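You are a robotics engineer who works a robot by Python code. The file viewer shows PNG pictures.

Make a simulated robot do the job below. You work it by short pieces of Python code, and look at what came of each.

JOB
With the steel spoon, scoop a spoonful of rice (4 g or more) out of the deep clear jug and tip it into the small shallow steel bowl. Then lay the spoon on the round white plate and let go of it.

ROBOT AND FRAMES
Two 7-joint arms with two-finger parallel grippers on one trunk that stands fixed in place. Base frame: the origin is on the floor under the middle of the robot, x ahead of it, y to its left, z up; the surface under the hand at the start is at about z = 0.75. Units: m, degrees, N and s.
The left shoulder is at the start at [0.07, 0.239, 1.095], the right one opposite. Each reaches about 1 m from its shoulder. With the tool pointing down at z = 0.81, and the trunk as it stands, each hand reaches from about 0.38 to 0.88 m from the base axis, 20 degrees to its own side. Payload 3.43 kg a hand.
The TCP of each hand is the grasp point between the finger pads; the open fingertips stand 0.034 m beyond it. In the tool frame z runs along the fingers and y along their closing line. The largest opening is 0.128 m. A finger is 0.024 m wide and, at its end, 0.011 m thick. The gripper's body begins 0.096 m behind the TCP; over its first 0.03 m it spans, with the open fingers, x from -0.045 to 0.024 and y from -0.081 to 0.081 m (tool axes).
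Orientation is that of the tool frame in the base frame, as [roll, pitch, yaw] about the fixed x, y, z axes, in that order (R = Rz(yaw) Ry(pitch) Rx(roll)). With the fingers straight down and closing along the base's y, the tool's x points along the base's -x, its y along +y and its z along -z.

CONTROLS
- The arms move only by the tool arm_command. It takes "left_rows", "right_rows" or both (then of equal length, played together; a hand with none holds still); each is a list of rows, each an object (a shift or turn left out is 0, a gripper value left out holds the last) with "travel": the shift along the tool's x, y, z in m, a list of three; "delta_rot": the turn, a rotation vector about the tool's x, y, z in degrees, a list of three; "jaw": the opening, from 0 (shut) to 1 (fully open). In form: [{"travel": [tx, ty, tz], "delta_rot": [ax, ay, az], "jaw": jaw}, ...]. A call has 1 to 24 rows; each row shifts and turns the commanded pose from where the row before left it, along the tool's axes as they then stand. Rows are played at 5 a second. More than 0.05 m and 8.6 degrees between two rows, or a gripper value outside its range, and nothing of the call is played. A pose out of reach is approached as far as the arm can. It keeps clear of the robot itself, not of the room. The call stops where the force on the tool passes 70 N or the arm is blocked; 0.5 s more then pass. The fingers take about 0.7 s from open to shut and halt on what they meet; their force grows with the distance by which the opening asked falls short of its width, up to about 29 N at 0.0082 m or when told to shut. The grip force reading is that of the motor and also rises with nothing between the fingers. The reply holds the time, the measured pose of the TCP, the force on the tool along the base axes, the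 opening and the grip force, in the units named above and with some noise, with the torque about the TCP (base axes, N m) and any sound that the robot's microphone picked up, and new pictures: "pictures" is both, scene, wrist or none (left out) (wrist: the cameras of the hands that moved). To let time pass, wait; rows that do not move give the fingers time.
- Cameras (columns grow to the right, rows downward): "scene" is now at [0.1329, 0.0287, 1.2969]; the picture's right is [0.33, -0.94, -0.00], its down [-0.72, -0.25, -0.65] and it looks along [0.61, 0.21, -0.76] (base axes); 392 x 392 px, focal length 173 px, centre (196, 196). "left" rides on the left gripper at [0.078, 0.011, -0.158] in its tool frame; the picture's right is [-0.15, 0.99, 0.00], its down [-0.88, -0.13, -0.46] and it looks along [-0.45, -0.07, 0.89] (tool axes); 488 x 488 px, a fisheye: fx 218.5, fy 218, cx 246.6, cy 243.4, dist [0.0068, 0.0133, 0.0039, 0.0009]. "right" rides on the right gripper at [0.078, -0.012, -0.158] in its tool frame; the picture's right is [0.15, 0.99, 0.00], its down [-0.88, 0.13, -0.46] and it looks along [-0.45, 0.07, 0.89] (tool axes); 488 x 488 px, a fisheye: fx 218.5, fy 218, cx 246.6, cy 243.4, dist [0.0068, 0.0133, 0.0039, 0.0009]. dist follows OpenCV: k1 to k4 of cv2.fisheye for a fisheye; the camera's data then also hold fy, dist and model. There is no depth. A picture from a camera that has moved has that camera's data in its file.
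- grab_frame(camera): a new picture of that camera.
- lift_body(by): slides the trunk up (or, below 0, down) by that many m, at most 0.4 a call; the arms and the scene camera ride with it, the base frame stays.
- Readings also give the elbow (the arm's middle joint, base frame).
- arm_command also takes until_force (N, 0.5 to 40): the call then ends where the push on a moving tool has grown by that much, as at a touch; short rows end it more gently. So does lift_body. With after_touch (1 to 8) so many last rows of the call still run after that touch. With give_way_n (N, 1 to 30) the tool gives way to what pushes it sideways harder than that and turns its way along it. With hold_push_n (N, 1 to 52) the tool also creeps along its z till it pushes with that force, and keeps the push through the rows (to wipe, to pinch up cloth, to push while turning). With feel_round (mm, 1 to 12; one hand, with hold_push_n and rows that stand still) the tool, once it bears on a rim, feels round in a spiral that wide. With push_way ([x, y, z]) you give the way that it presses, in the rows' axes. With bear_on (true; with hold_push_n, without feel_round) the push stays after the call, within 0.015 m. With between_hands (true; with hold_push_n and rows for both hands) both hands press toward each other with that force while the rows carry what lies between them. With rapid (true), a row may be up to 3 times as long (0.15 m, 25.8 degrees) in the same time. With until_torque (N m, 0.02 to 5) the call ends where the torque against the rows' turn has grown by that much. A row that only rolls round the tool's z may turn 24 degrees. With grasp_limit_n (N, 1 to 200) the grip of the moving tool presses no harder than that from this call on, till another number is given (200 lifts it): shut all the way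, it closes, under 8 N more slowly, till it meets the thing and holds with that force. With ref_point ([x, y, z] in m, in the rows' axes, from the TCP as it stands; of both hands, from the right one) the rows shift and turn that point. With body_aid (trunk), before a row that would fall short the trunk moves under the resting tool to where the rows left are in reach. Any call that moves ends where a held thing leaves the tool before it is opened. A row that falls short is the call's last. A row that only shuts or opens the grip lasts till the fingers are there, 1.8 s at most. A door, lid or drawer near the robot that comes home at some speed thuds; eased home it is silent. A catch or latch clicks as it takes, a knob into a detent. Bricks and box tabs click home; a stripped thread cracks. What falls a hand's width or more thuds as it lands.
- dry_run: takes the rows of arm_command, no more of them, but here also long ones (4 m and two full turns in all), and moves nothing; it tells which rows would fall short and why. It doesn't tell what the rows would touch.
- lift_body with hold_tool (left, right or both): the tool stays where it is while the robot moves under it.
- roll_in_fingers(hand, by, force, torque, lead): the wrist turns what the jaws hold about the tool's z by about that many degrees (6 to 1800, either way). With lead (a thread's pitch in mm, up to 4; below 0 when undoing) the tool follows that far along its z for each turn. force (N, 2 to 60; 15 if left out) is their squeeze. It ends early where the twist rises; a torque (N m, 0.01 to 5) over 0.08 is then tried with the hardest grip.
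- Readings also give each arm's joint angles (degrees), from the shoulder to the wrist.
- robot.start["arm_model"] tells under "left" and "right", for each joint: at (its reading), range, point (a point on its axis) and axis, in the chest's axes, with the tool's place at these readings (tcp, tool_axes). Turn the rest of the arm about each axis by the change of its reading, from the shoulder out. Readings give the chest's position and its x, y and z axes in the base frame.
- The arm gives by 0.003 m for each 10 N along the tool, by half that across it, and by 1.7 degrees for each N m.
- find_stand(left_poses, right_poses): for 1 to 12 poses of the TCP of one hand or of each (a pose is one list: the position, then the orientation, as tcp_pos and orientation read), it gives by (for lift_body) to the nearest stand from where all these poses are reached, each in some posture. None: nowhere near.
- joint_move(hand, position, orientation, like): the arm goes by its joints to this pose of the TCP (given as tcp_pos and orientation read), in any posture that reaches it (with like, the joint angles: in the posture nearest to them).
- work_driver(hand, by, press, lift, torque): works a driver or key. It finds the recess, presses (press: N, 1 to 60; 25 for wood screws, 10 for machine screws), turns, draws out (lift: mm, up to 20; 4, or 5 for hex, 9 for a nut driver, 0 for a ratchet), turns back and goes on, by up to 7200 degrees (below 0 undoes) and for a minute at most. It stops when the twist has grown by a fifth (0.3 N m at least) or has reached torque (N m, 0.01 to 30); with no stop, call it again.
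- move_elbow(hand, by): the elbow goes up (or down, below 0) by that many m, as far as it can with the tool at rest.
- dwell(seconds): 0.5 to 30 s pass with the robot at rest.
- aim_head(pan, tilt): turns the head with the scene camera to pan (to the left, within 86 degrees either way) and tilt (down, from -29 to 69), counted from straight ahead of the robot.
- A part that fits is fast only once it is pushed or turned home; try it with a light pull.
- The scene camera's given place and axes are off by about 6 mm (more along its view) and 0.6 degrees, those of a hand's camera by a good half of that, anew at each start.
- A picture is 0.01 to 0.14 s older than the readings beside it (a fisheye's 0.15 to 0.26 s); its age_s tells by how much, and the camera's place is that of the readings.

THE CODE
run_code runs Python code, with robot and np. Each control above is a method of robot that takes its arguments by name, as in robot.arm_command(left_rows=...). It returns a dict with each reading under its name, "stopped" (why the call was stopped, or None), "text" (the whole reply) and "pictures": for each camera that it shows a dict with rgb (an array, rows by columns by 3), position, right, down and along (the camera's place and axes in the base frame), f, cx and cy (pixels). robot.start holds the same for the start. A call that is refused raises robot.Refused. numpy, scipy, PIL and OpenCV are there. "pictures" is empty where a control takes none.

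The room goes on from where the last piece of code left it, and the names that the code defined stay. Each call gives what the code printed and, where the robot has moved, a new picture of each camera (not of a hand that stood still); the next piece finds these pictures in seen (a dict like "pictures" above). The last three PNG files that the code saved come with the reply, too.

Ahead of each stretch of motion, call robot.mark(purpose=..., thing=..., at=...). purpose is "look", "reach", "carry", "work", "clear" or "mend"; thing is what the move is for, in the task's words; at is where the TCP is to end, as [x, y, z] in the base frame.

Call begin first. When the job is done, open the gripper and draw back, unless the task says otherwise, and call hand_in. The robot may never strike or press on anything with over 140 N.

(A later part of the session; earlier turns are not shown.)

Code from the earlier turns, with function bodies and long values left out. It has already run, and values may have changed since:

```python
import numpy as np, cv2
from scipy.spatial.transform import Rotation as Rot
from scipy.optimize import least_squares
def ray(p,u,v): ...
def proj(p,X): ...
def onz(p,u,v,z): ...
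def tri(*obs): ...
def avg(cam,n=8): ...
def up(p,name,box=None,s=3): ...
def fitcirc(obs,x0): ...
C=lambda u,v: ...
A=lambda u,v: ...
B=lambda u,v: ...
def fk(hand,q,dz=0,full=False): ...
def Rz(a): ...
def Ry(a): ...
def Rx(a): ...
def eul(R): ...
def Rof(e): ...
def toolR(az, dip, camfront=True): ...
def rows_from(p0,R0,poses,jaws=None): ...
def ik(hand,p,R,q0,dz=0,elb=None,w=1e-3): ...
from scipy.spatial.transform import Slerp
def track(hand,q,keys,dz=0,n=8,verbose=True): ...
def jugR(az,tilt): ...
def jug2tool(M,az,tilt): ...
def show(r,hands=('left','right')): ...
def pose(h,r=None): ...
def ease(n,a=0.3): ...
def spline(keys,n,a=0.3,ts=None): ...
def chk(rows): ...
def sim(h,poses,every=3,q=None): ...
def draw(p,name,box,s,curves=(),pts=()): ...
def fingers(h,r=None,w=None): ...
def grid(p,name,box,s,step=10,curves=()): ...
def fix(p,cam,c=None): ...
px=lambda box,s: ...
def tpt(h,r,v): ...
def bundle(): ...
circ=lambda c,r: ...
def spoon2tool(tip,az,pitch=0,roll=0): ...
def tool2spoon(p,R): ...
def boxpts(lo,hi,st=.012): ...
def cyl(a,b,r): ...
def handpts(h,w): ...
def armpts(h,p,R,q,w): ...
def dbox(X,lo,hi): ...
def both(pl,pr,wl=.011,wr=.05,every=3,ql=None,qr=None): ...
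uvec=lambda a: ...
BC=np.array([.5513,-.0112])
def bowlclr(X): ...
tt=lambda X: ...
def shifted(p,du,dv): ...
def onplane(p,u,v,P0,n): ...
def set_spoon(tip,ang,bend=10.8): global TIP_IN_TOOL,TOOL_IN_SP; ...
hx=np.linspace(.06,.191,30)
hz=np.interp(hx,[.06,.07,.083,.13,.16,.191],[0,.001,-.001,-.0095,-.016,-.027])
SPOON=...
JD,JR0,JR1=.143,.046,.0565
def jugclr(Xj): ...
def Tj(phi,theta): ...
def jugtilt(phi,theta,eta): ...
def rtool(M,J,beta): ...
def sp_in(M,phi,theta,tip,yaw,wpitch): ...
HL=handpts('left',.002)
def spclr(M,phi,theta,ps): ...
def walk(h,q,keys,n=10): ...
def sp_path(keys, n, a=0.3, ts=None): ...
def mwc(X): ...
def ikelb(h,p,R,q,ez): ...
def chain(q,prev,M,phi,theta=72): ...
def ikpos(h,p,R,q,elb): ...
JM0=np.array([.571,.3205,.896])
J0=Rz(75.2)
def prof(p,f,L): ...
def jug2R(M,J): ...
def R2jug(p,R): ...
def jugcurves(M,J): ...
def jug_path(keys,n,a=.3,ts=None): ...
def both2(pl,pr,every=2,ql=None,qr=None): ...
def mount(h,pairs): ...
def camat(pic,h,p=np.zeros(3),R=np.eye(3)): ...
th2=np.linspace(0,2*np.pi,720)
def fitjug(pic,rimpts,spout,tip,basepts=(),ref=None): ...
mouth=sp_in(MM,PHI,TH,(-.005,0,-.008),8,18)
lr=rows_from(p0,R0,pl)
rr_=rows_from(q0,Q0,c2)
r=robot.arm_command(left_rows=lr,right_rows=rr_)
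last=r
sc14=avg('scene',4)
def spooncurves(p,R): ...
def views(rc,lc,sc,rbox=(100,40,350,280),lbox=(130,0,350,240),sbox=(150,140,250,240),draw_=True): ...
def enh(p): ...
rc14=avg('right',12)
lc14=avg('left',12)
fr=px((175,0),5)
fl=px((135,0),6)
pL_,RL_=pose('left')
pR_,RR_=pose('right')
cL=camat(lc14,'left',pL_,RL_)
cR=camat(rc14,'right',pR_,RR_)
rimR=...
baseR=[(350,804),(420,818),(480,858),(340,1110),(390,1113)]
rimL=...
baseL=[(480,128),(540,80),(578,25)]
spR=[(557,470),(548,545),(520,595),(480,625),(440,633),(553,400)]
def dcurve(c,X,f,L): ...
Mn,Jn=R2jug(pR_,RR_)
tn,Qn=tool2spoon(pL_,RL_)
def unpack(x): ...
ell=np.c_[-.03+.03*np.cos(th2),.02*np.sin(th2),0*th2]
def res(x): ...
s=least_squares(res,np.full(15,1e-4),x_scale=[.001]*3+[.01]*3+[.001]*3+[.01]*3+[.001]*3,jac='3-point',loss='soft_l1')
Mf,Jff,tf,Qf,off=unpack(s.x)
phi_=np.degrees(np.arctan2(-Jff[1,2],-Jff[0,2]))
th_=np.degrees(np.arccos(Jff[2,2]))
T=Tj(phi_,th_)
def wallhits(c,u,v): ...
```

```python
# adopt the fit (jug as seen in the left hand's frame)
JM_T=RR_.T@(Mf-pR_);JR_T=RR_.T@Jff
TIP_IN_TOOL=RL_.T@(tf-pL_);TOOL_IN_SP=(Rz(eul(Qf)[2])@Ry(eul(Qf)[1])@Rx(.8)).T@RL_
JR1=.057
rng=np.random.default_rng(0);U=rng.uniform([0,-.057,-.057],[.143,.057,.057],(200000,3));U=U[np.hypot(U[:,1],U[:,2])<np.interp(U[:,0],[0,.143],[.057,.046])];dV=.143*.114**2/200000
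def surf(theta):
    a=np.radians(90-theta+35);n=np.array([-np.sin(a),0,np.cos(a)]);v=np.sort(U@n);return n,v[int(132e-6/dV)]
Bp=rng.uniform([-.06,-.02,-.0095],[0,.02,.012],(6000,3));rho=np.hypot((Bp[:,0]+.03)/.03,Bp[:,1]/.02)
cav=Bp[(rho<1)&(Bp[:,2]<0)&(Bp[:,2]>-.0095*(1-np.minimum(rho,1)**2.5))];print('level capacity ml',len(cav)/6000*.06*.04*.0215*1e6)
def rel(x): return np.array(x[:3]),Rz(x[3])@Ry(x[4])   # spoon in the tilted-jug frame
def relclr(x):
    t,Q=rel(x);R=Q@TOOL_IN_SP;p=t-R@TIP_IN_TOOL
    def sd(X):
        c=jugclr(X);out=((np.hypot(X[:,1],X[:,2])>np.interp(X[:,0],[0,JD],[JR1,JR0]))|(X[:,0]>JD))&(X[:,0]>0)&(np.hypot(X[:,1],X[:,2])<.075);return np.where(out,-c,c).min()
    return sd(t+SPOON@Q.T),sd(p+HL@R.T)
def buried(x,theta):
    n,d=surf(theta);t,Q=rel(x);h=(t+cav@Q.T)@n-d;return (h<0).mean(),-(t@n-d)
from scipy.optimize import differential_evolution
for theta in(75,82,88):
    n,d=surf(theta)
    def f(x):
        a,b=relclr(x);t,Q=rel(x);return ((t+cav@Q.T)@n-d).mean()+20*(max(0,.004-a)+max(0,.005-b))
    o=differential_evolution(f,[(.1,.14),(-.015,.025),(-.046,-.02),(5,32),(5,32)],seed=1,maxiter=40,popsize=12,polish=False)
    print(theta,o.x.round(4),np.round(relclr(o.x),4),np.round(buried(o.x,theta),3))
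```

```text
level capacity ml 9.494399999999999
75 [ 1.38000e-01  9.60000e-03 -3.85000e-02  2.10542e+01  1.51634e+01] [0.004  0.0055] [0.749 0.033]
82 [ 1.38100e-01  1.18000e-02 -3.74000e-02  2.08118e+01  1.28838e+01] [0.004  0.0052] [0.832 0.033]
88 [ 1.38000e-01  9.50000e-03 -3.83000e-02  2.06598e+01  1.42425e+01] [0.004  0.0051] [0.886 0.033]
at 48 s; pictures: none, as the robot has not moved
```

```python
def Tnow():
    M,J=R2jug(*pose('right'));ph=np.degrees(np.arctan2(-J[1,2],-J[0,2]));t_=np.degrees(np.arccos(J[2,2]));return M,Tj(ph,t_),ph,t_
def key(x,M,ph,t_):
    # x: tip in the tilted-jug frame, yaw from the jug's axis, pitch from level in the room
    return M+Tj(ph,t_)@np.array(x[:3]),Rz(ph+x[3])@Ry(x[4])
Mc,T,ph,t_=Tnow();print(Mc,ph,t_)
K1=[(.045,-.008,-.026,16,26),(.083,-.006,-.041,19,33)]
K2=[(.112,.002,-.0405,21.5,34),(.134,.008,-.0375,23,32),(.135,.009,-.022,22,22),(.127,.008,-.002,19,11),(.108,.006,.016,14,0)]
p0,R0=pose('left')
a1=sp_path([tool2spoon(p0,R0)]+[key(x,Mc,ph,t_) for x in K1],11,.35)
a2=sp_path([key(x,Mc,ph,t_) for x in K1[-1:]+K2],24,.15,ts=[0,1,1.9,2.8,3.9,5.2])
ql,qr=both2(a1,[pose('right')]*11,every=2)
both2(a2,[pose('right')]*24,every=2,ql=ql,qr=qr)
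```

```text
[0.63404248 0.19140505 0.97741272] 50.42316650046533 75.28745411452188
1 L [ 24.  40. -62. 135. -36. -56. -12.] 0.000 R [  69.    5. -121.   51. -121.  -55.  -23.] 0.000 | arms 0.054 jug:sp 0.0359 hand 0.1132 mwL 0.088 mwJ 0.068 door 0.122 tap 0.064 zR 0.789 zJ 0.887 tabL 0.162
3 L [ 24.  40. -59. 133. -35. -53.  -8.] 0.000 R [  69.    5. -121.   51. -121.  -55.  -23.] 0.000 | arms 0.048 jug:sp 0.0229 hand 0.0912 mwL 0.085 mwJ 0.068 door 0.122 tap 0.064 zR 0.789 zJ 0.887 tabL 0.157
5 L [ 23.  41. -57. 130. -35. -51.  -3.] 0.000 R [  69.    5. -121.   51. -121.  -55.  -23.] 0.000 | arms 0.033 jug:sp 0.0153 hand 0.0658 mwL 0.078 mwJ 0.068 door 0.122 tap 0.064 zR 0.789 zJ 0.887 tabL 0.152
7 L [ 23.  41. -54. 128. -34. -49.   2.] 0.000 R [  69.    5. -121.   51. -121.  -55.  -23.] 0.000 | arms 0.021 jug:sp 0.0090 hand 0.0415 mwL 0.070 mwJ 0.068 door 0.122 tap 0.064 zR 0.789 zJ 0.887 tabL 0.147
9 L [ 22.  41. -53. 127. -34. -48.   4.] 0.000 R [  69.    5. -121.   51. -121.  -55.  -23.] 0.000 | arms 0.017 jug:sp 0.0054 hand 0.0290 mwL 0.067 mwJ 0.068 door 0.122 tap 0.064 zR 0.789 zJ 0.887 tabL 0.144
10 L [ 22.  41. -53. 126. -34. -48.   4.] 0.000 R [  69.    5. -121.   51. -121.  -55.  -23.] 0.000 | arms 0.017 jug:sp 0.0052 hand 0.0282 mwL 0.067 mwJ 0.068 door 0.122 tap 0.064 zR 0.789 zJ 0.887 tabL 0.144
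1 L [ 22.  41. -52. 126. -34. -48.   5.] 0.000 R [  69.    5. -121.   51. -121.  -55.  -23.] 0.000 | arms 0.018 jug:sp 0.0052 hand 0.0248 mwL 0.066 mwJ 0.068 door 0.122 tap 0.064 zR 0.789 zJ 0.887 tabL 0.143
3 L [ 22.  41. -51. 125. -34. -47.   6.] 0.000 R [  69.    5. -121.   51. -121.  -55.  -23.] 0.000 | arms 0.023 jug:sp 0.0053 hand 0.0146 mwL 0.061 mwJ 0.068 door 0.122 tap 0.064 zR 0.789 zJ 0.887 tabL 0.141
5 L [ 22.  42. -50. 124. -34. -47.   7.] 0.000 R [  69.    5. -121.   51. -121.  -55.  -23.] 0.000 | arms 0.031 jug:sp 0.0056 hand 0.0114 mwL 0.056 mwJ 0.068 door 0.122 tap 0.064 zR 0.789 zJ 0.887 tabL 0.139
7 L [ 22.  42. -50. 123. -34. -46.   8.] 0.000 R [  69.    5. -121.   51. -121.  -55.  -23.] 0.000 | arms 0.036 jug:sp 0.0061 hand 0.0084 mwL 0.050 mwJ 0.068 door 0.122 tap 0.064 zR 0.789 zJ 0.887 tabL 0.136
9 L [ 22.  43. -50. 122. -36. -46.   6.] 0.000 R [  69.    5. -121.   51. -121.  -55.  -23.] 0.000 | arms 0.033 jug:sp 0.0067 hand 0.0064 mwL 0.049 mwJ 0.068 door 0.122 tap 0.064 zR 0.789 zJ 0.887 tabL 0.130
11 L [ 23.  43. -52. 121. -38. -46.   3.] 0.000 R [  69.    5. -121.   51. -121.  -55.  -23.] 0.000 | arms 0.034 jug:sp 0.0063 hand 0.0047 mwL 0.047 mwJ 0.068 door 0.122 tap 0.064 zR 0.789 zJ 0.887 tabL 0.126
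13 L [ 23.  44. -54. 121. -40. -45.  -1.] 0.000 R [  69.    5. -121.   51. -121.  -55.  -23.] 0.000 | arms 0.035 jug:sp 0.0069 hand 0.0034 mwL 0.047 mwJ 0.068 door 0.122 tap 0.064 zR 0.789 zJ 0.887 tabL 0.123
15 L [ 24.  45. -55. 121. -41. -44.  -3.] 0.000 R [  69.    5. -121.   51. -121.  -55.  -23.] 0.000 | arms 0.038 jug:sp 0.0091 hand 0.0038 mwL 0.045 mwJ 0.068 door 0.122 tap 0.064 zR 0.789 zJ 0.887 tabL 0.123
17 L [ 24.  46. -56. 121. -43. -43.  -5.] 0.000 R [  69.    5. -121.   51. -121.  -55.  -23.] 0.000 | arms 0.042 jug:sp 0.0121 hand 0.0060 mwL 0.043 mwJ 0.068 door 0.122 tap 0.064 zR 0.789 zJ 0.887 tabL 0.121
19 L [ 24.  48. -58. 121. -44. -41.  -7.] 0.000 R [  69.    5. -121.   51. -121.  -55.  -23.] 0.000 | arms 0.046 jug:sp 0.0161 hand 0.0079 mwL 0.042 mwJ 0.068 door 0.122 tap 0.064 zR 0.789 zJ 0.887 tabL 0.116
21 L [ 24.  49. -59. 121. -46. -39.  -9.] 0.000 R [  69.    5. -121.   51. -121.  -55.  -23.] 0.000 | arms 0.049 jug:sp 0.0198 hand 0.0097 mwL 0.043 mwJ 0.068 door 0.122 tap 0.064 zR 0.789 zJ 0.887 tabL 0.112
23 L [ 24.  49. -59. 122. -47. -39.  -9.] 0.000 R [  69.    5. -121.   51. -121.  -55.  -23.] 0.000 | arms 0.049 jug:sp 0.0206 hand 0.0102 mwL 0.043 mwJ 0.068 door 0.122 tap 0.064 zR 0.789 zJ 0.887 tabL 0.111
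at 48 s; pictures: none, as the robot has not moved
```

```python
K1=[(.045,-.002,-.026,12,26),(.085,-.001,-.041,16,33)]
a1=sp_path([tool2spoon(p0,R0)]+[key(x,Mc,ph,t_) for x in K1],11,.35)
ql,qr=both2(a1,[pose('right')]*11,every=4)
robot.mark(purpose='work',thing='rice in the deep clear jug',at=a2[-1][0].tolist())
r=robot.arm_command(left_rows=rows_from(p0,R0,a1));last=r;show(r)
rc15=avg('right',6);lc15=avg('left',6);sc15=avg('scene',3);r15=last
views(rc15,lc15,sc15,rbox=(150,20,370,260),lbox=(140,20,360,260))
```

```text
3 L [ 24.  43. -59. 134. -35. -50.  -6.] 0.000 R [  69.    5. -121.   51. -121.  -55.  -23.] 0.000 | arms 0.055 jug:sp 0.0274 hand 0.0929 mwL 0.084 mwJ 0.068 door 0.122 tap 0.064 zR 0.789 zJ 0.887 tabL 0.157
7 L [ 22.  44. -54. 128. -33. -44.   4.] 0.000 R [  69.    5. -121.   51. -121.  -55.  -23.] 0.000 | arms 0.024 jug:sp 0.0117 hand 0.0447 mwL 0.066 mwJ 0.068 door 0.122 tap 0.064 zR 0.789 zJ 0.887 tabL 0.146
10 L [ 22.  44. -52. 127. -33. -44.   6.] 0.000 R [  69.    5. -121.   51. -121.  -55.  -23.] 0.000 | arms 0.022 jug:sp 0.0066 hand 0.0319 mwL 0.063 mwJ 0.068 door 0.122 tap 0.064 zR 0.789 zJ 0.887 tabL 0.143
t 51.0 stopped None
left [0.6046, 0.1532, 0.98] [91.2, 22.4, 70.6] F [0.5, -0.4, -0.7] T [-0.01, 0.05, 0.0] w 0.0016 29.0 q [20.0, 43.8, -51.5, 127.4, -34.6, -43.4, 6.3] elbow [0.1995, 0.5184, 0.9504]
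right [0.7022, 0.1643, 0.9095] [76.9, -40.0, 177.3] F [0.1, 0.1, -2.6] T [-0.22, -0.05, 0.0] w 0.0218 28.5 q [68.8, 5.3, -121.1, 51.4, -121.4, -55.1, -23.1] elbow [0.4632, -0.2499, 1.0811]
{"left joints allow a turn about the tool's z of": [230.0, -230.0], 'trunk travel left (down, up)': [-0.731, 0.209], 'chest position': [0.0052, 0.0017, 1.2512]}
at 54 s; pictures: scene, left, a.png, b.png, c.png
```

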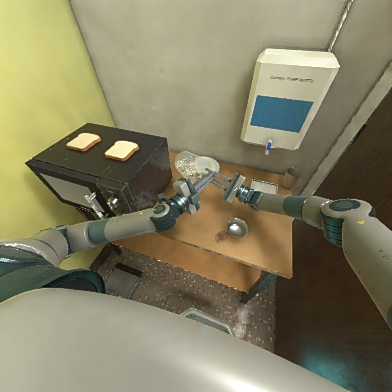

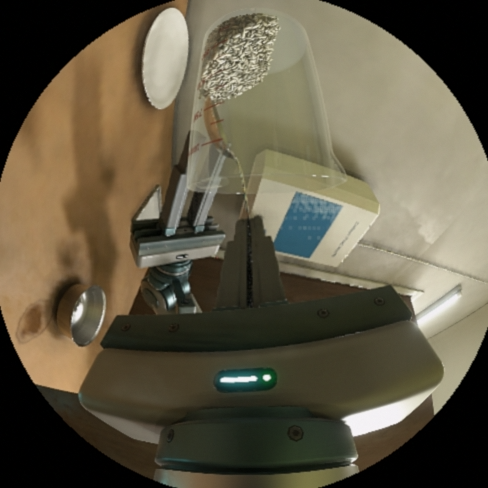

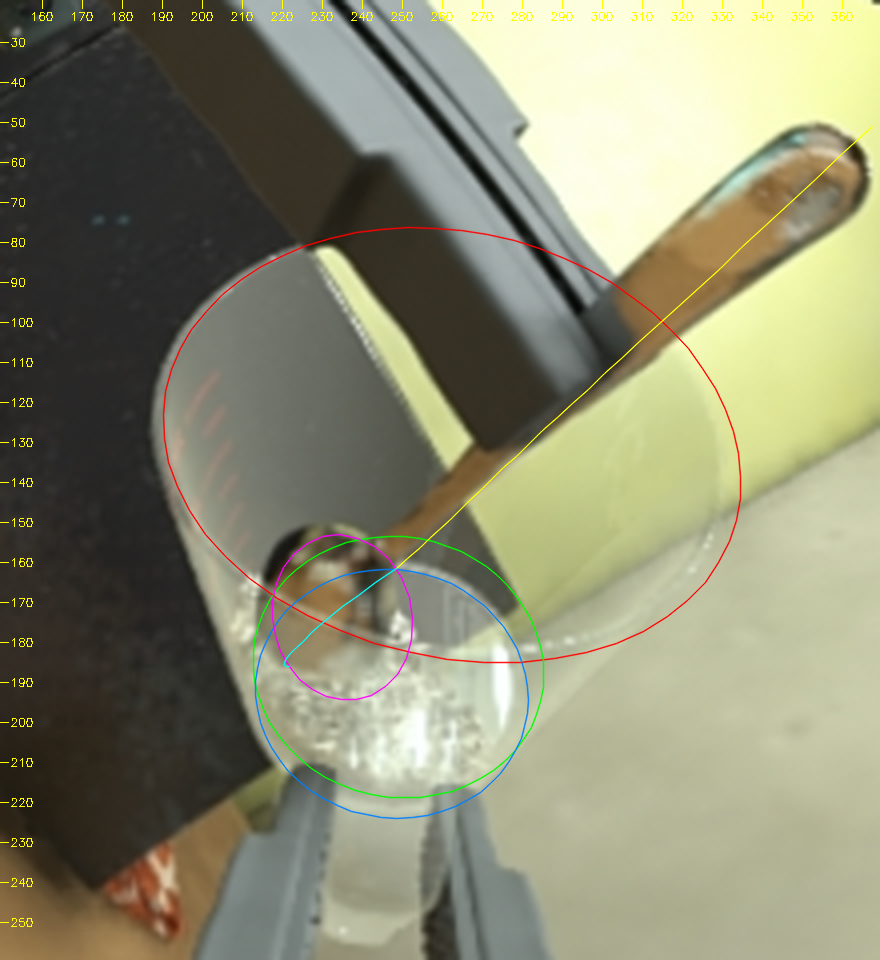

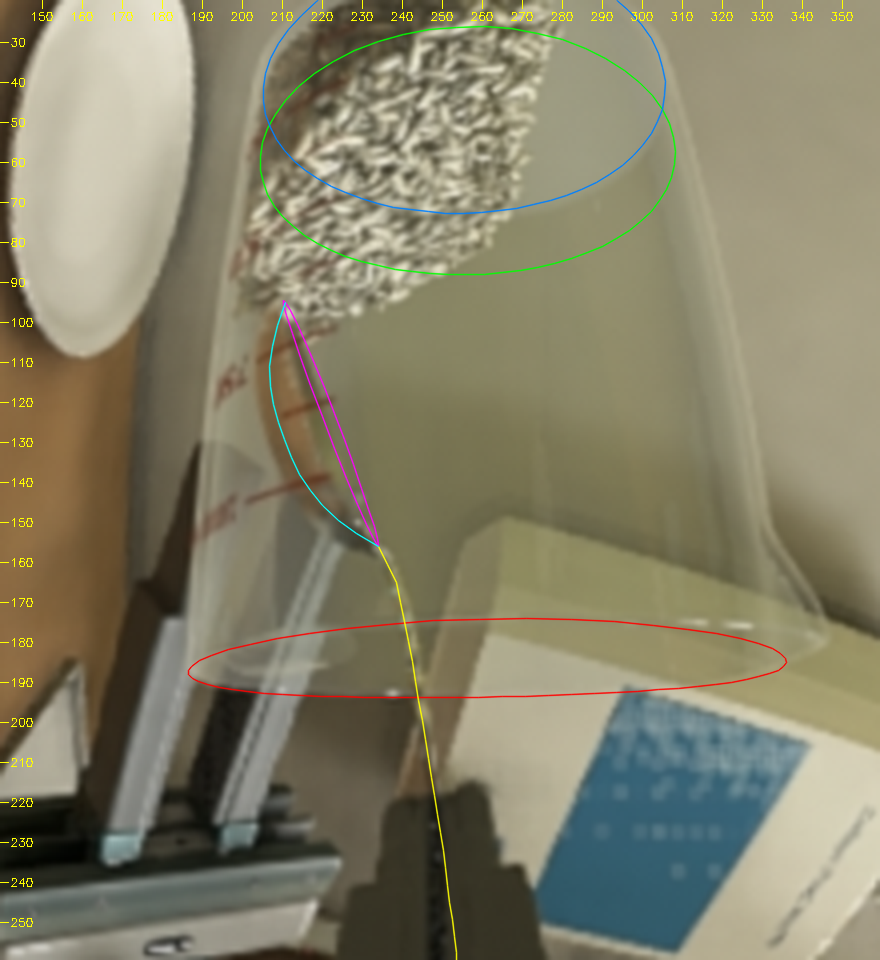

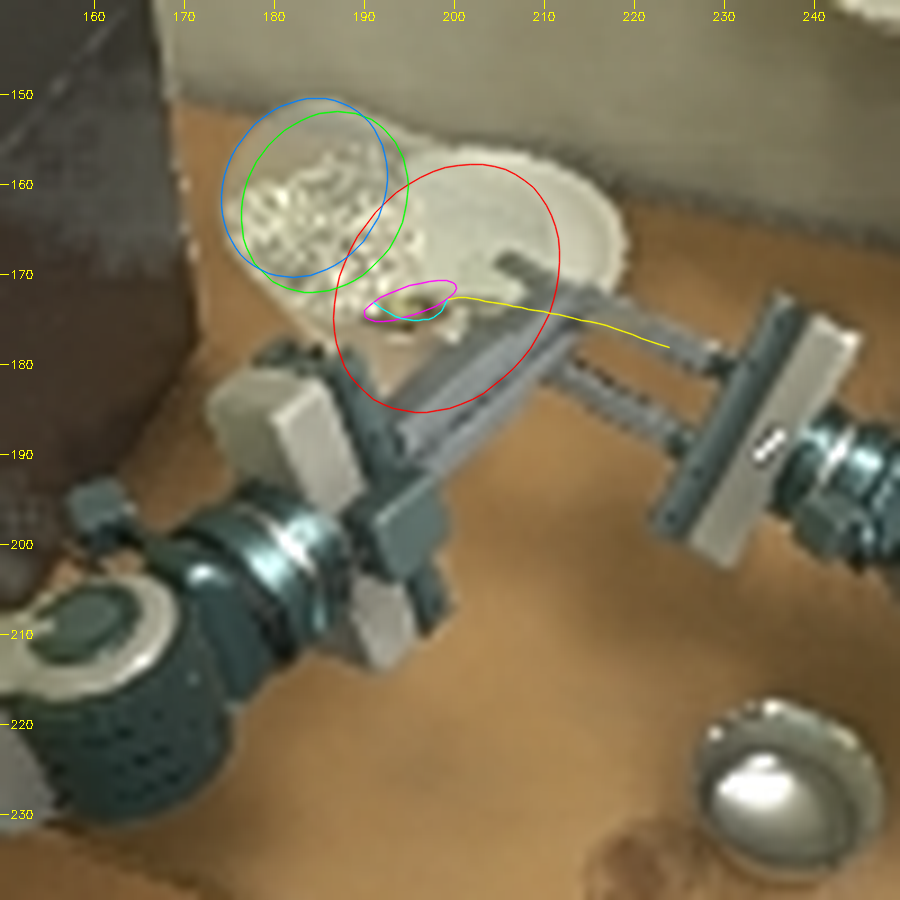

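```python
Mc,T,ph,t_=Tnow();p0,R0=pose('left')
K2=[(.112,.004,-.0395,20.5,34),(.133,.008,-.0365,23,32),(.132,.009,-.021,22,22),(.122,.008,-.002,19,11),(.105,.006,.016,14,0)]
a2=sp_path([tool2spoon(p0,R0)]+[key(x,Mc,ph,t_) for x in K2],24,.15,ts=[0,1,1.9,2.8,3.9,5.2])
both2(a2,[pose('right')]*24,every=3)
rows=rows_from(p0,R0,a2);print(chk(rows))
r=robot.arm_command(left_rows=rows,until_force=4);last=r;show(r)
rc16=avg('right',4);lc16=avg('left',4);sc16=avg('scene',3);r16=last
views(rc16,lc16,sc16,rbox=(150,20,370,260),lbox=(140,20,360,260),draw_=False)
```

```text
2 L [ 21.  44. -51. 126. -33. -44.   7.] 0.000 R [  69.    5. -121.   51. -121.  -55.  -23.] 0.000 | arms 0.024 jug:sp 0.0065 hand 0.0249 mwL 0.062 mwJ 0.068 door 0.122 tap 0.064 zR 0.789 zJ 0.887 tabL 0.142
5 L [ 21.  43. -50. 124. -33. -46.   7.] 0.000 R [  69.    5. -121.   51. -121.  -55.  -23.] 0.000 | arms 0.033 jug:sp 0.0066 hand 0.0150 mwL 0.055 mwJ 0.068 door 0.122 tap 0.064 zR 0.789 zJ 0.887 tabL 0.140
8 L [ 22.  42. -49. 122. -34. -46.   7.] 0.000 R [  69.    5. -121.   51. -121.  -55.  -23.] 0.000 | arms 0.036 jug:sp 0.0072 hand 0.0083 mwL 0.049 mwJ 0.068 door 0.122 tap 0.064 zR 0.789 zJ 0.887 tabL 0.134
11 L [ 22.  43. -52. 122. -37. -46.   2.] 0.000 R [  69.    5. -121.   51. -121.  -55.  -23.] 0.000 | arms 0.035 jug:sp 0.0077 hand 0.0053 mwL 0.049 mwJ 0.068 door 0.122 tap 0.064 zR 0.789 zJ 0.887 tabL 0.128
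14 L [ 23.  44. -54. 121. -40. -45.  -3.] 0.000 R [  69.    5. -121.   51. -121.  -55.  -23.] 0.000 | arms 0.038 jug:sp 0.0094 hand 0.0045 mwL 0.048 mwJ 0.068 door 0.122 tap 0.064 zR 0.789 zJ 0.887 tabL 0.124
17 L [ 24.  46. -56. 122. -42. -43.  -6.] 0.000 R [  69.    5. -121.   51. -121.  -55.  -23.] 0.000 | arms 0.044 jug:sp 0.0142 hand 0.0082 mwL 0.046 mwJ 0.068 door 0.122 tap 0.064 zR 0.789 zJ 0.887 tabL 0.122
20 L [ 24.  48. -58. 122. -45. -41.  -9.] 0.000 R [  69.    5. -121.   51. -121.  -55.  -23.] 0.000 | arms 0.049 jug:sp 0.0198 hand 0.0124 mwL 0.045 mwJ 0.068 door 0.122 tap 0.064 zR 0.789 zJ 0.887 tabL 0.115
23 L [ 24.  49. -59. 122. -46. -39. -10.] 0.000 R [  69.    5. -121.   51. -121.  -55.  -23.] 0.000 | arms 0.049 jug:sp 0.0220 hand 0.0130 mwL 0.045 mwJ 0.068 door 0.122 tap 0.064 zR 0.789 zJ 0.887 tabL 0.112
(np.float64(0.0076), np.float64(3.17))
t 62.7 stopped None
left [0.6117, 0.1701, 0.9574] [89.0, -10.5, 68.4] F [-0.5, 0.0, -0.4] T [-0.04, 0.0, -0.01] w 0.0016 29.4 q [23.4, 48.4, -58.7, 121.9, -47.9, -39.5, -9.1] elbow [0.2064, 0.5401, 0.9809]
right [0.7024, 0.1641, 0.9093] [76.4, -40.1, 178.1] F [0.2, 0.4, -3.6] T [-0.24, -0.04, 0.0] w 0.0218 28.8 q [68.5, 4.9, -121.3, 50.3, -121.7, -56.1, -22.3] elbow [0.4629, -0.2485, 1.0786]
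{"left joints allow a turn about the tool's z of": [200.0, -310.0], 'trunk travel left (down, up)': [-0.731, 0.209], 'chest position': [0.0053, 0.0018, 1.2515]}
at 64 s; pictures: scene, left, a.png, b.png, c.png
```

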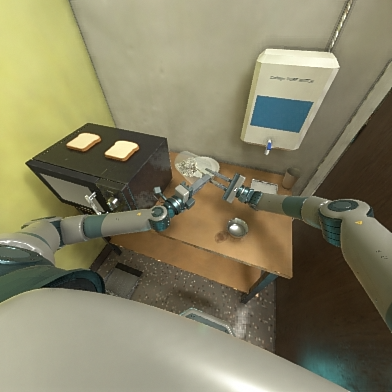

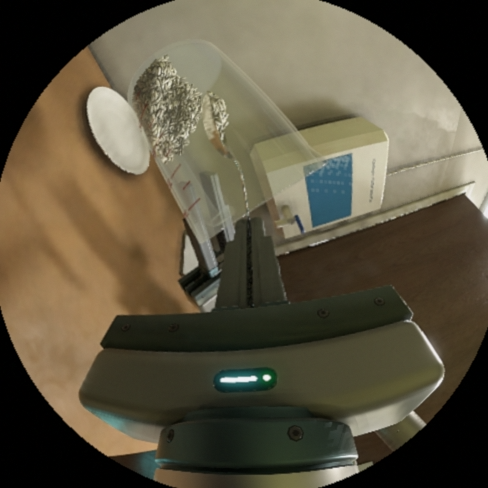

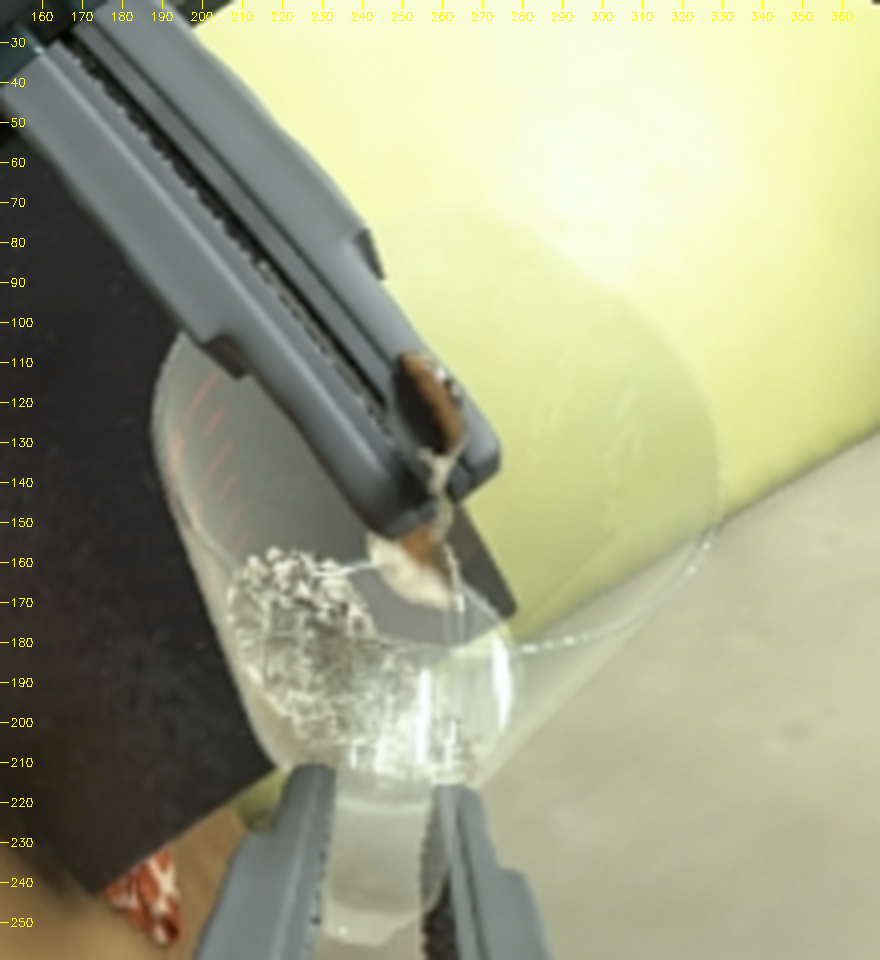

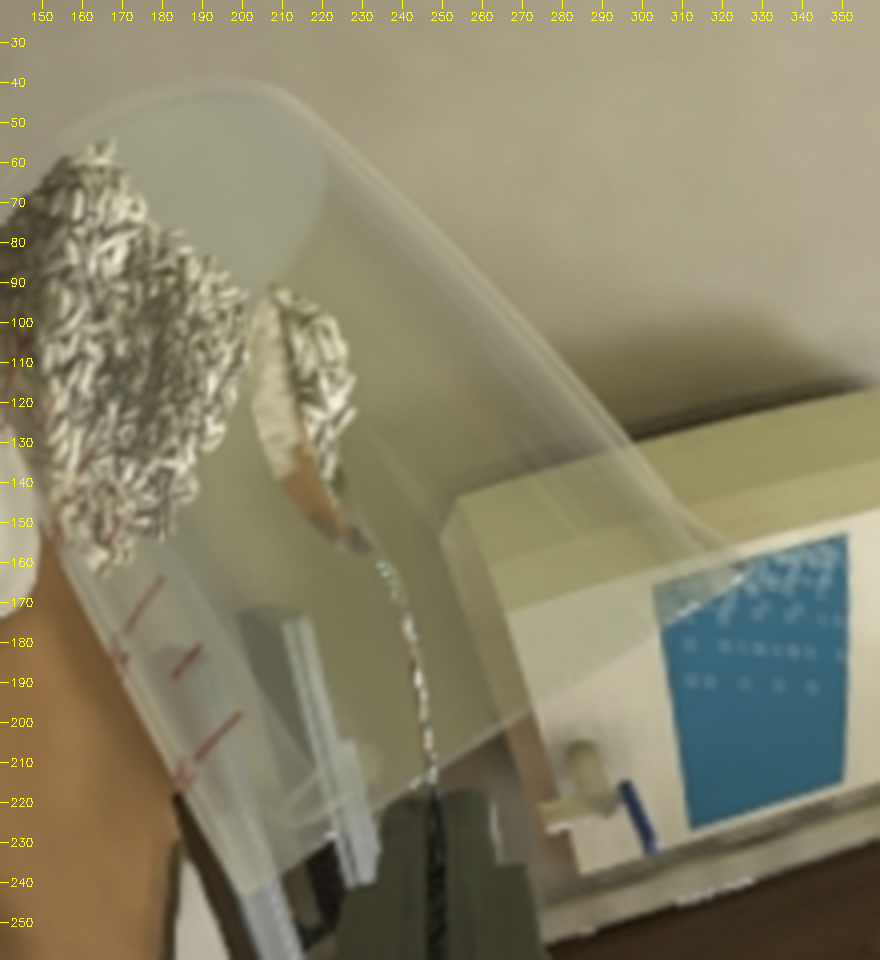

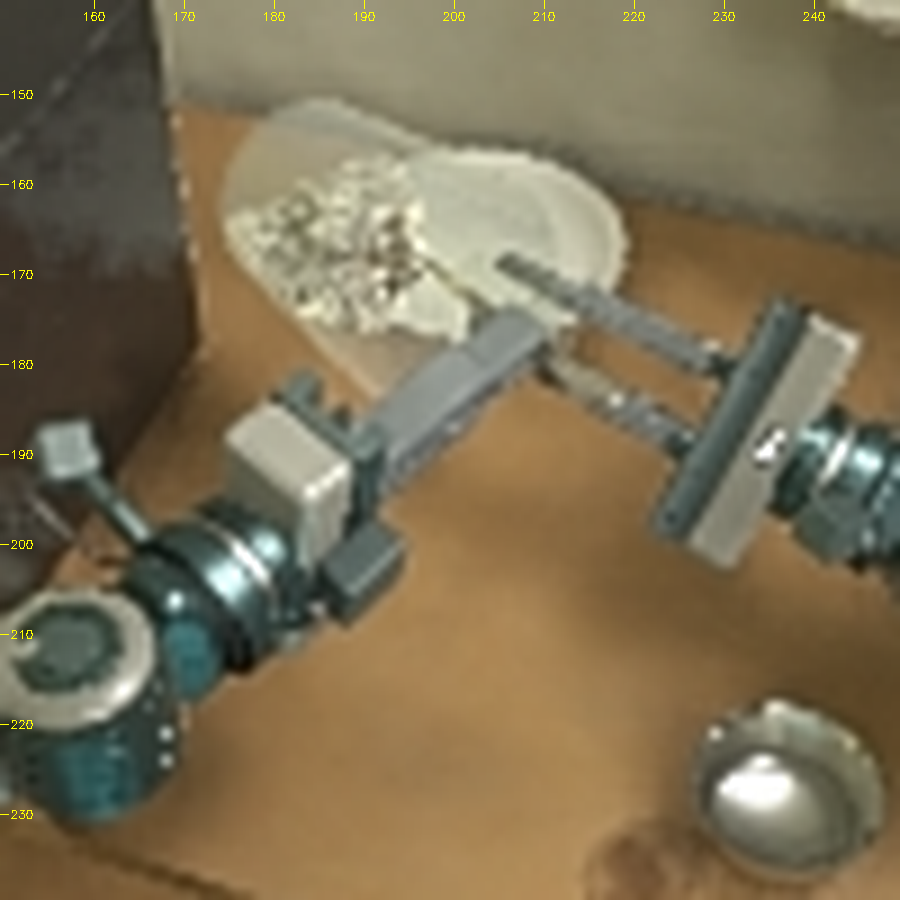

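```python
lc16=avg('left',10);rc16=avg('right',8)
cv=spooncurves(*pose('left'))
grid(camat(lc16,'left',*pose('left')),'a.png',(185,75,265,175),10,curves=cv)
up(rc16,'b.png',(225,90,295,185),10)
grid(camat(rc16,'right',*pose('right')),'c.png',(225,90,295,185),10,curves=cv+fingers('left'))
```

```text
at 64 s; pictures: a.png, b.png, c.png
```

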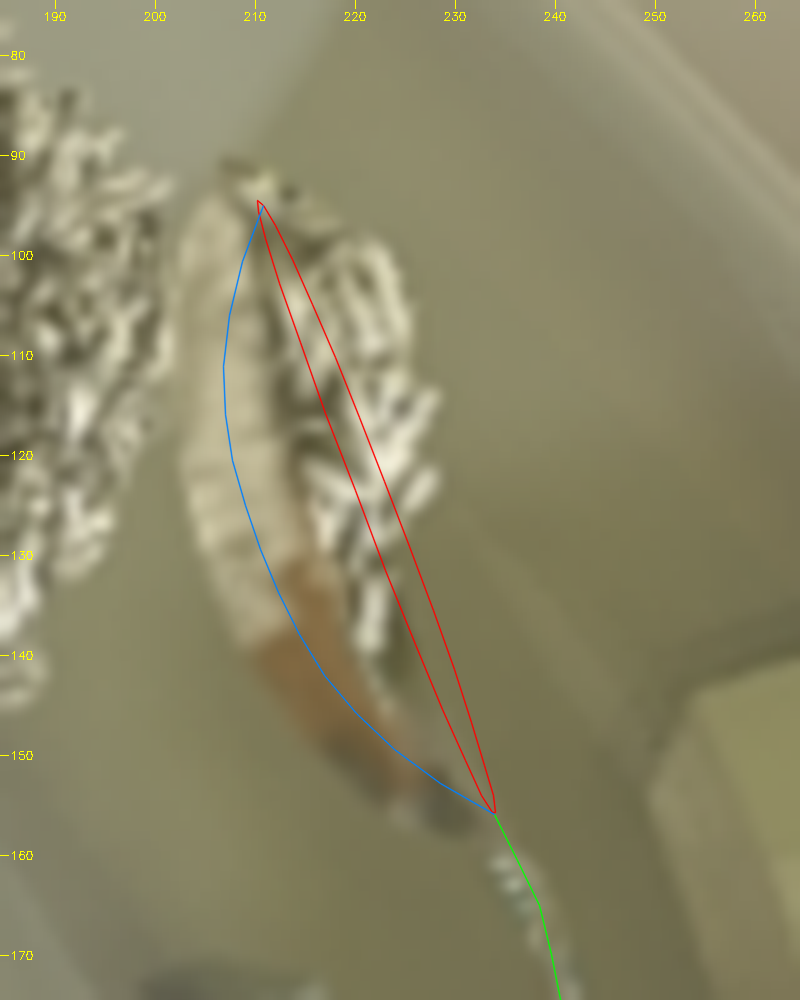

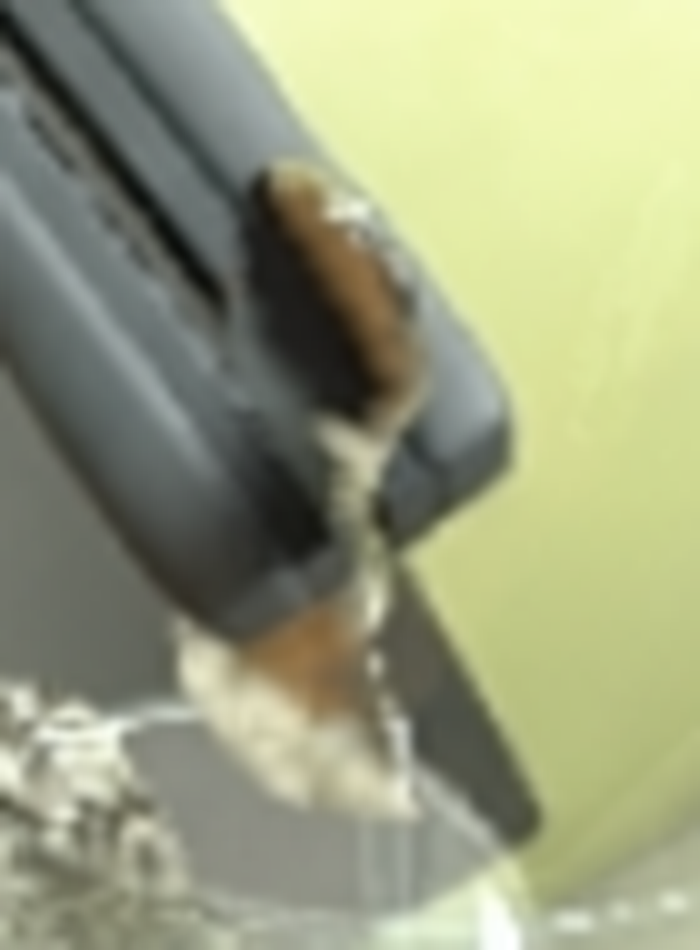

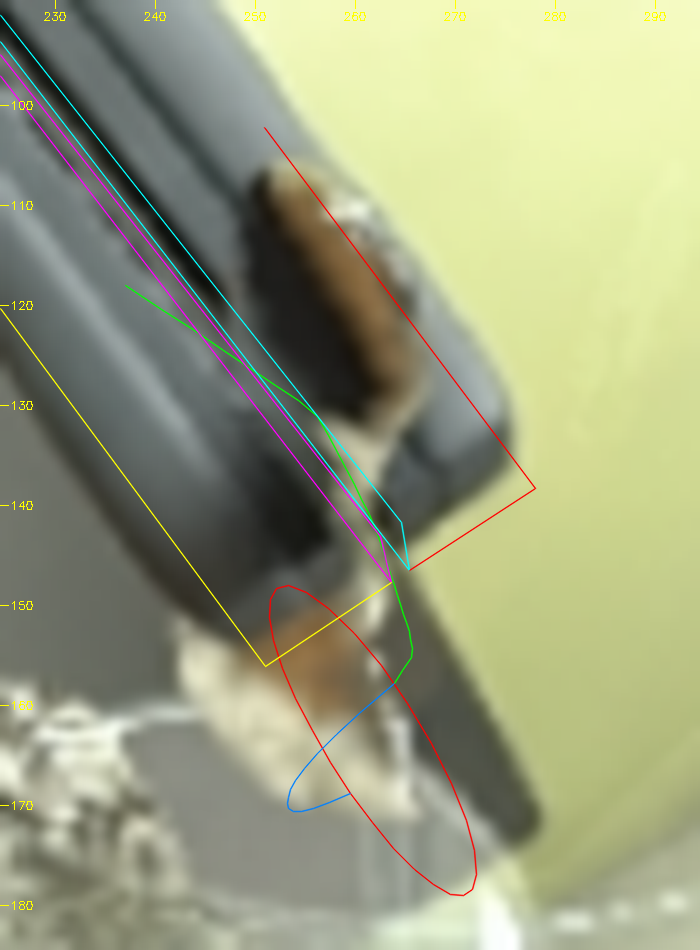

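```python
TIP_IN_TOOL=TIP_IN_TOOL+np.array([0,-.0025,-.002])
Mc,T,ph,t_=Tnow();p0,R0=pose('left');q0,Q0=pose('right');print(Mc,ph,t_,((tool2spoon(p0,R0)[0]-Mc)@T).round(4),eul(tool2spoon(p0,R0)[1]))
K3=[(.075,.008,.016,9,-3),(.03,.012,.014,3,-6),(-.022,.016,.012,0,-5)]
a3=sp_path([tool2spoon(p0,R0)]+[key(x,Mc,ph,t_) for x in K3],18,.35)
ql,qr=both2(a3,[(q0,Q0)]*18,every=2)
print('B1')
hover=(np.r_[BC,0]+uvec(46)*.027+[0,0,.822],Rz(46)@Ry(-4))
b1=sp_path([tool2spoon(*a3[-1]),(np.array([.565,.135,.945]),Rz(50)@Ry(-5)),(np.array([.548,.07,.86]),Rz(48)@Ry(-5)),hover],24,.3)
Mh=np.array([.665,.25,.985]);slj=Slerp([0,1],Rot.from_matrix([J0,R2jug(q0,Q0)[1]]))
j1=[(q0,Q0)]*4+jug_path([R2jug(q0,Q0),(Mh,slj(.62).as_matrix())],20,.35)
ql,qr=both2(b1,j1,every=2,ql=ql,qr=qr)
print('B2')
j2=jug_path([(Mh,slj(.62).as_matrix()),(np.array([.628,.285,.955]),slj(.24).as_matrix()),(JM0+[.003,-.004,.028],slj(.02).as_matrix()),(JM0+[0,0,.008],J0)],18,.3,ts=[0,.45,.85,1])
ql,qr=both2([b1[-1]]*18,j2,every=2,ql=ql,qr=qr)
```

```text
[0.63412026 0.19027592 0.97759343] 50.98217724244957 75.53295887469173 [0.1058 0.0073 0.0138] [-0.12433925  0.2226553  64.40824261]
1 L [ 24.  49. -59. 122. -46. -39. -10.] 0.000 R [  69.    5. -121.   50. -122.  -56.  -22.] 0.000 | arms 0.050 jug:sp 0.0240 hand 0.0145 mwL 0.046 mwJ 0.068 door 0.122 tap 0.064 zR 0.788 zJ 0.887 tabL 0.113
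3 L [ 24.  49. -60. 123. -47. -39. -10.] 0.000 R [  69.    5. -121.   50. -122.  -56.  -22.] 0.000 | arms 0.051 jug:sp 0.0274 hand 0.0212 mwL 0.048 mwJ 0.068 door 0.122 tap 0.064 zR 0.788 zJ 0.887 tabL 0.113
5 L [ 24.  50. -61. 125. -48. -37. -12.] 0.000 R [  69.    5. -121.   50. -122.  -56.  -22.] 0.000 | arms 0.055 jug:sp 0.0273 hand 0.0340 mwL 0.054 mwJ 0.068 door 0.122 tap 0.064 zR 0.788 zJ 0.887 tabL 0.114
7 L [ 23.  52. -62. 127. -50. -36. -12.] 0.000 R [  69.    5. -121.   50. -122.  -56.  -22.] 0.000 | arms 0.047 jug:sp 0.0266 hand 0.0516 mwL 0.062 mwJ 0.068 door 0.122 tap 0.064 zR 0.788 zJ 0.887 tabL 0.113
9 L [ 22.  52. -62. 128. -51. -34. -13.] 0.000 R [  69.    5. -121.   50. -122.  -56.  -22.] 0.000 | arms 0.049 jug:sp 0.0257 hand 0.0716 mwL 0.071 mwJ 0.068 door 0.122 tap 0.064 zR 0.788 zJ 0.887 tabL 0.115
11 L [ 22.  52. -64. 131. -51. -35. -15.] 0.000 R [  69.    5. -121.   50. -122.  -56.  -22.] 0.000 | arms 0.059 jug:sp 0.0260 hand 0.0932 mwL 0.080 mwJ 0.068 door 0.122 tap 0.064 zR 0.788 zJ 0.887 tabL 0.120
13 L [ 22.  52. -65. 133. -49. -37. -17.] 0.000 R [  69.    5. -121.   50. -122.  -56.  -22.] 0.000 | arms 0.069 jug:sp 0.0320 hand 0.1126 mwL 0.091 mwJ 0.068 door 0.122 tap 0.064 zR 0.788 zJ 0.887 tabL 0.126
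15 L [ 22.  51. -66. 134. -49. -37. -18.] 0.000 R [  69.    5. -121.   50. -122.  -56.  -22.] 0.000 | arms 0.071 jug:sp 0.0377 hand 0.1230 mwL 0.094 mwJ 0.068 door 0.122 tap 0.064 zR 0.788 zJ 0.887 tabL 0.130
17 L [ 22.  51. -66. 134. -49. -37. -18.] 0.000 R [  69.    5. -121.   50. -122.  -56.  -22.] 0.000 | arms 0.071 jug:sp 0.0389 hand 0.1250 mwL 0.094 mwJ 0.068 door 0.122 tap 0.064 zR 0.788 zJ 0.887 tabL 0.130
B1
1 L [ 22.  51. -66. 134. -49. -38. -18.] 0.000 R [  69.    5. -121.   50. -122.  -56.  -22.] 0.000 | arms 0.071 jug:sp 0.0402 hand 0.1268 mwL 0.096 mwJ 0.068 door 0.122 tap 0.064 zR 0.788 zJ 0.887 tabL 0.129
3 L [ 21.  50. -67. 135. -50. -38. -19.] 0.000 R [  69.    5. -121.   50. -122.  -56.  -22.] 0.000 | arms 0.071 jug:sp 0.0466 hand 0.1368 mwL 0.103 mwJ 0.068 door 0.122 tap 0.064 zR 0.788 zJ 0.887 tabL 0.124
5 L [ 19.  48. -68. 134. -54. -39. -20.] 0.000 R [  69.    5. -121.   50. -121.  -55.  -22.] 0.000 | arms 0.072 jug:sp 0.0576 hand 0.1556 mwL 0.117 mwJ 0.068 door 0.122 tap 0.064 zR 0.789 zJ 0.887 tabL 0.115
7 L [ 16.  45. -69. 133. -57. -39. -20.] 0.000 R [  70.    5. -121.   52. -121.  -53.  -22.] 0.000 | arms 0.064 jug:sp 0.0722 hand 0.1807 mwL 0.133 mwJ 0.065 door 0.121 tap 0.064 zR 0.792 zJ 0.884 tabL 0.104
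9 L [ 14.  42. -70. 130. -62. -38. -19.] 0.000 R [  71.    6. -121.   56. -119.  -49.  -22.] 0.000 | arms 0.045 jug:sp 0.0914 hand 0.1993 mwL 0.146 mwJ 0.060 door 0.115 tap 0.064 zR 0.799 zJ 0.878 tabL 0.088
11 L [ 12.  40. -70. 126. -67. -37. -16.] 0.000 R [  72.    7. -121.   60. -117.  -43.  -22.] 0.000 | arms 0.054 jug:sp 0.1176 hand 0.2165 mwL 0.159 mwJ 0.054 door 0.108 tap 0.064 zR 0.809 zJ 0.872 tabL 0.066
13 L [ 10.  37. -71. 121. -72. -36. -12.] 0.000 R [  74.    8. -121.   63. -114.  -38.  -22.] 0.000 | arms 0.031 jug:sp 0.1486 hand 0.2344 mwL 0.168 mwJ 0.048 door 0.104 tap 0.064 zR 0.819 zJ 0.867 tabL 0.047
15 L [ 10.  34. -72. 117. -76. -35.  -9.] 0.000 R [  75.    8. -120.   67. -112.  -32.  -21.] 0.000 | arms 0.037 jug:sp 0.1810 hand 0.2502 mwL 0.173 mwJ 0.043 door 0.100 tap 0.065 zR 0.827 zJ 0.862 tabL 0.037
17 L [ 11.  31. -72. 113. -78. -34.  -7.] 0.000 R [  77.    8. -120.   69. -109.  -27.  -21.] 0.000 | arms 0.045 jug:sp 0.2117 hand 0.2611 mwL 0.170 mwJ 0.038 door 0.099 tap 0.067 zR 0.837 zJ 0.857 tabL 0.030
19 L [ 12.  28. -73. 109. -80. -33.  -5.] 0.000 R [  78.    8. -119.   71. -106.  -22.  -21.] 0.000 | arms 0.051 jug:sp 0.2358 hand 0.2681 mwL 0.168 mwJ 0.035 door 0.098 tap 0.069 zR 0.845 zJ 0.853 tabL 0.021
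21 L [ 12.  26. -73. 107. -80. -32.  -4.] 0.000 R [  78.    8. -119.   72. -105.  -20.  -21.] 0.000 | arms 0.059 jug:sp 0.2481 hand 0.2718 mwL 0.167 mwJ 0.033 door 0.099 tap 0.070 zR 0.849 zJ 0.851 tabL 0.015
23 L [ 12.  26. -73. 107. -80. -32.  -4.] 0.000 R [  78.    8. -119.   72. -105.  -20.  -21.] 0.000 | arms 0.061 jug:sp 0.2504 hand 0.2725 mwL 0.167 mwJ 0.033 door 0.099 tap 0.070 zR 0.850 zJ 0.850 tabL 0.014
B2
1 L [ 12.  26. -73. 107. -80. -32.  -4.] 0.000 R [  78.    9. -118.   73. -104.  -18.  -22.] 0.000 | arms 0.062 jug:sp 0.2504 hand 0.2715 mwL 0.167 mwJ 0.033 door 0.096 tap 0.073 zR 0.852 zJ 0.848 tabL 0.014
3 L [ 12.  26. -73. 107. -80. -32.  -4.] 0.000 R [  76.   11. -110.   77.  -95.   -6.  -33.] 0.000 | arms 0.069 jug:sp 0.2503 hand 0.2663 mwL 0.167 mwJ 0.033 door 0.081 tap 0.085 zR 0.861 zJ 0.835 tabL 0.014
5 L [ 12.  26. -73. 107. -80. -32.  -4.] 0.000 R [  91.    3. -132.   84.  -57.  -15.  -44.] 0.000 | arms 0.097 jug:sp 0.2514 hand 0.2574 mwL 0.167 mwJ 0.035 door 0.125 tap 0.110 zR 0.867 zJ 0.818 tabL 0.014
7 L [ 12.  26. -73. 107. -80. -32.  -4.] 0.000 R [  98.   -3. -140.   88.  -43.  -14.  -41.] 0.000 | arms 0.124 jug:sp 0.2526 hand 0.2486 mwL 0.167 mwJ 0.038 door 0.140 tap 0.137 zR 0.862 zJ 0.804 tabL 0.014
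9 L [ 12.  26. -73. 107. -80. -32.  -4.] 0.000 R [ 104.   -9. -144.   91.  -34.  -12.  -37.] 0.000 | arms 0.107 jug:sp 0.2520 hand 0.2386 mwL 0.167 mwJ 0.038 door 0.154 tap 0.169 zR 0.859 zJ 0.794 tabL 0.014
11 L [ 12.  26. -73. 107. -80. -32.  -4.] 0.000 R [ 108.  -14. -145.   93.  -28.   -9.  -32.] 0.000 | arms 0.098 jug:sp 0.2540 hand 0.2220 mwL 0.167 mwJ 0.024 door 0.167 tap 0.203 zR 0.855 zJ 0.785 tabL 0.014
13 L [ 12.  26. -73. 107. -80. -32.  -4.] 0.000 R [ 108.  -17. -146.   92.  -25.   -8.  -31.] 0.000 | arms 0.095 jug:sp 0.2565 hand 0.2147 mwL 0.167 mwJ 0.016 door 0.174 tap 0.218 zR 0.845 zJ 0.773 tabL 0.014
15 L [ 12.  26. -73. 107. -80. -32.  -4.] 0.000 R [ 107.  -18. -147.   91.  -25.   -7.  -30.] 0.000 | arms 0.089 jug:sp 0.2571 hand 0.2133 mwL 0.167 mwJ 0.014 door 0.176 tap 0.221 zR 0.833 zJ 0.761 tabL 0.014
17 L [ 12.  26. -73. 107. -80. -32.  -4.] 0.000 R [ 106.  -18. -147.   91.  -25.   -7.  -31.] 0.000 | arms 0.088 jug:sp 0.2570 hand 0.2131 mwL 0.167 mwJ 0.014 door 0.176 tap 0.222 zR 0.831 zJ 0.758 tabL 0.014
at 64 s; pictures: none, as the robot has not moved
```

```python
robot.mark(purpose='carry',thing='spoonful of rice',at=b1[-1][0].tolist())
r=robot.arm_command(left_rows=rows_from(p0,R0,a3));last=r;show(r)
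lc17=avg('left',4);rc17=avg('right',4);sc17=avg('scene',4);r17=last
a=np.hstack([lc16['rgb'][75:175,185:265],lc17['rgb'][75:175,185:265]]);up(a,'a.png',None,7)
up(rc17,'b.png',(150,20,370,260),4);up(sc17,'c.png',(165,140,265,250),9)
```

```text
t 68.0 stopped None
left [0.5034, 0.1019, 0.9739] [88.9, -15.9, 55.1] F [-0.3, 1.1, -0.6] T [-0.01, 0.05, -0.02] w 0.002 29.3 q [21.5, 51.1, -66.2, 134.6, -49.7, -37.7, -18.7] elbow [0.1898, 0.555, 0.982]
right [0.7023, 0.1641, 0.9094] [76.4, -40.1, 178.1] F [0.5, 0.4, -3.3] T [-0.28, -0.06, 0.0] w 0.0218 29.0 q [68.6, 4.9, -121.3, 50.5, -121.7, -56.0, -22.4] elbow [0.4644, -0.2483, 1.0775]
{"left joints allow a turn about the tool's z of": [190.0, -330.0], 'trunk travel left (down, up)': [-0.731, 0.209], 'chest position': [0.0058, 0.0026, 1.2506]}
at 68 s; pictures: scene, left, a.png, b.png, c.png
```

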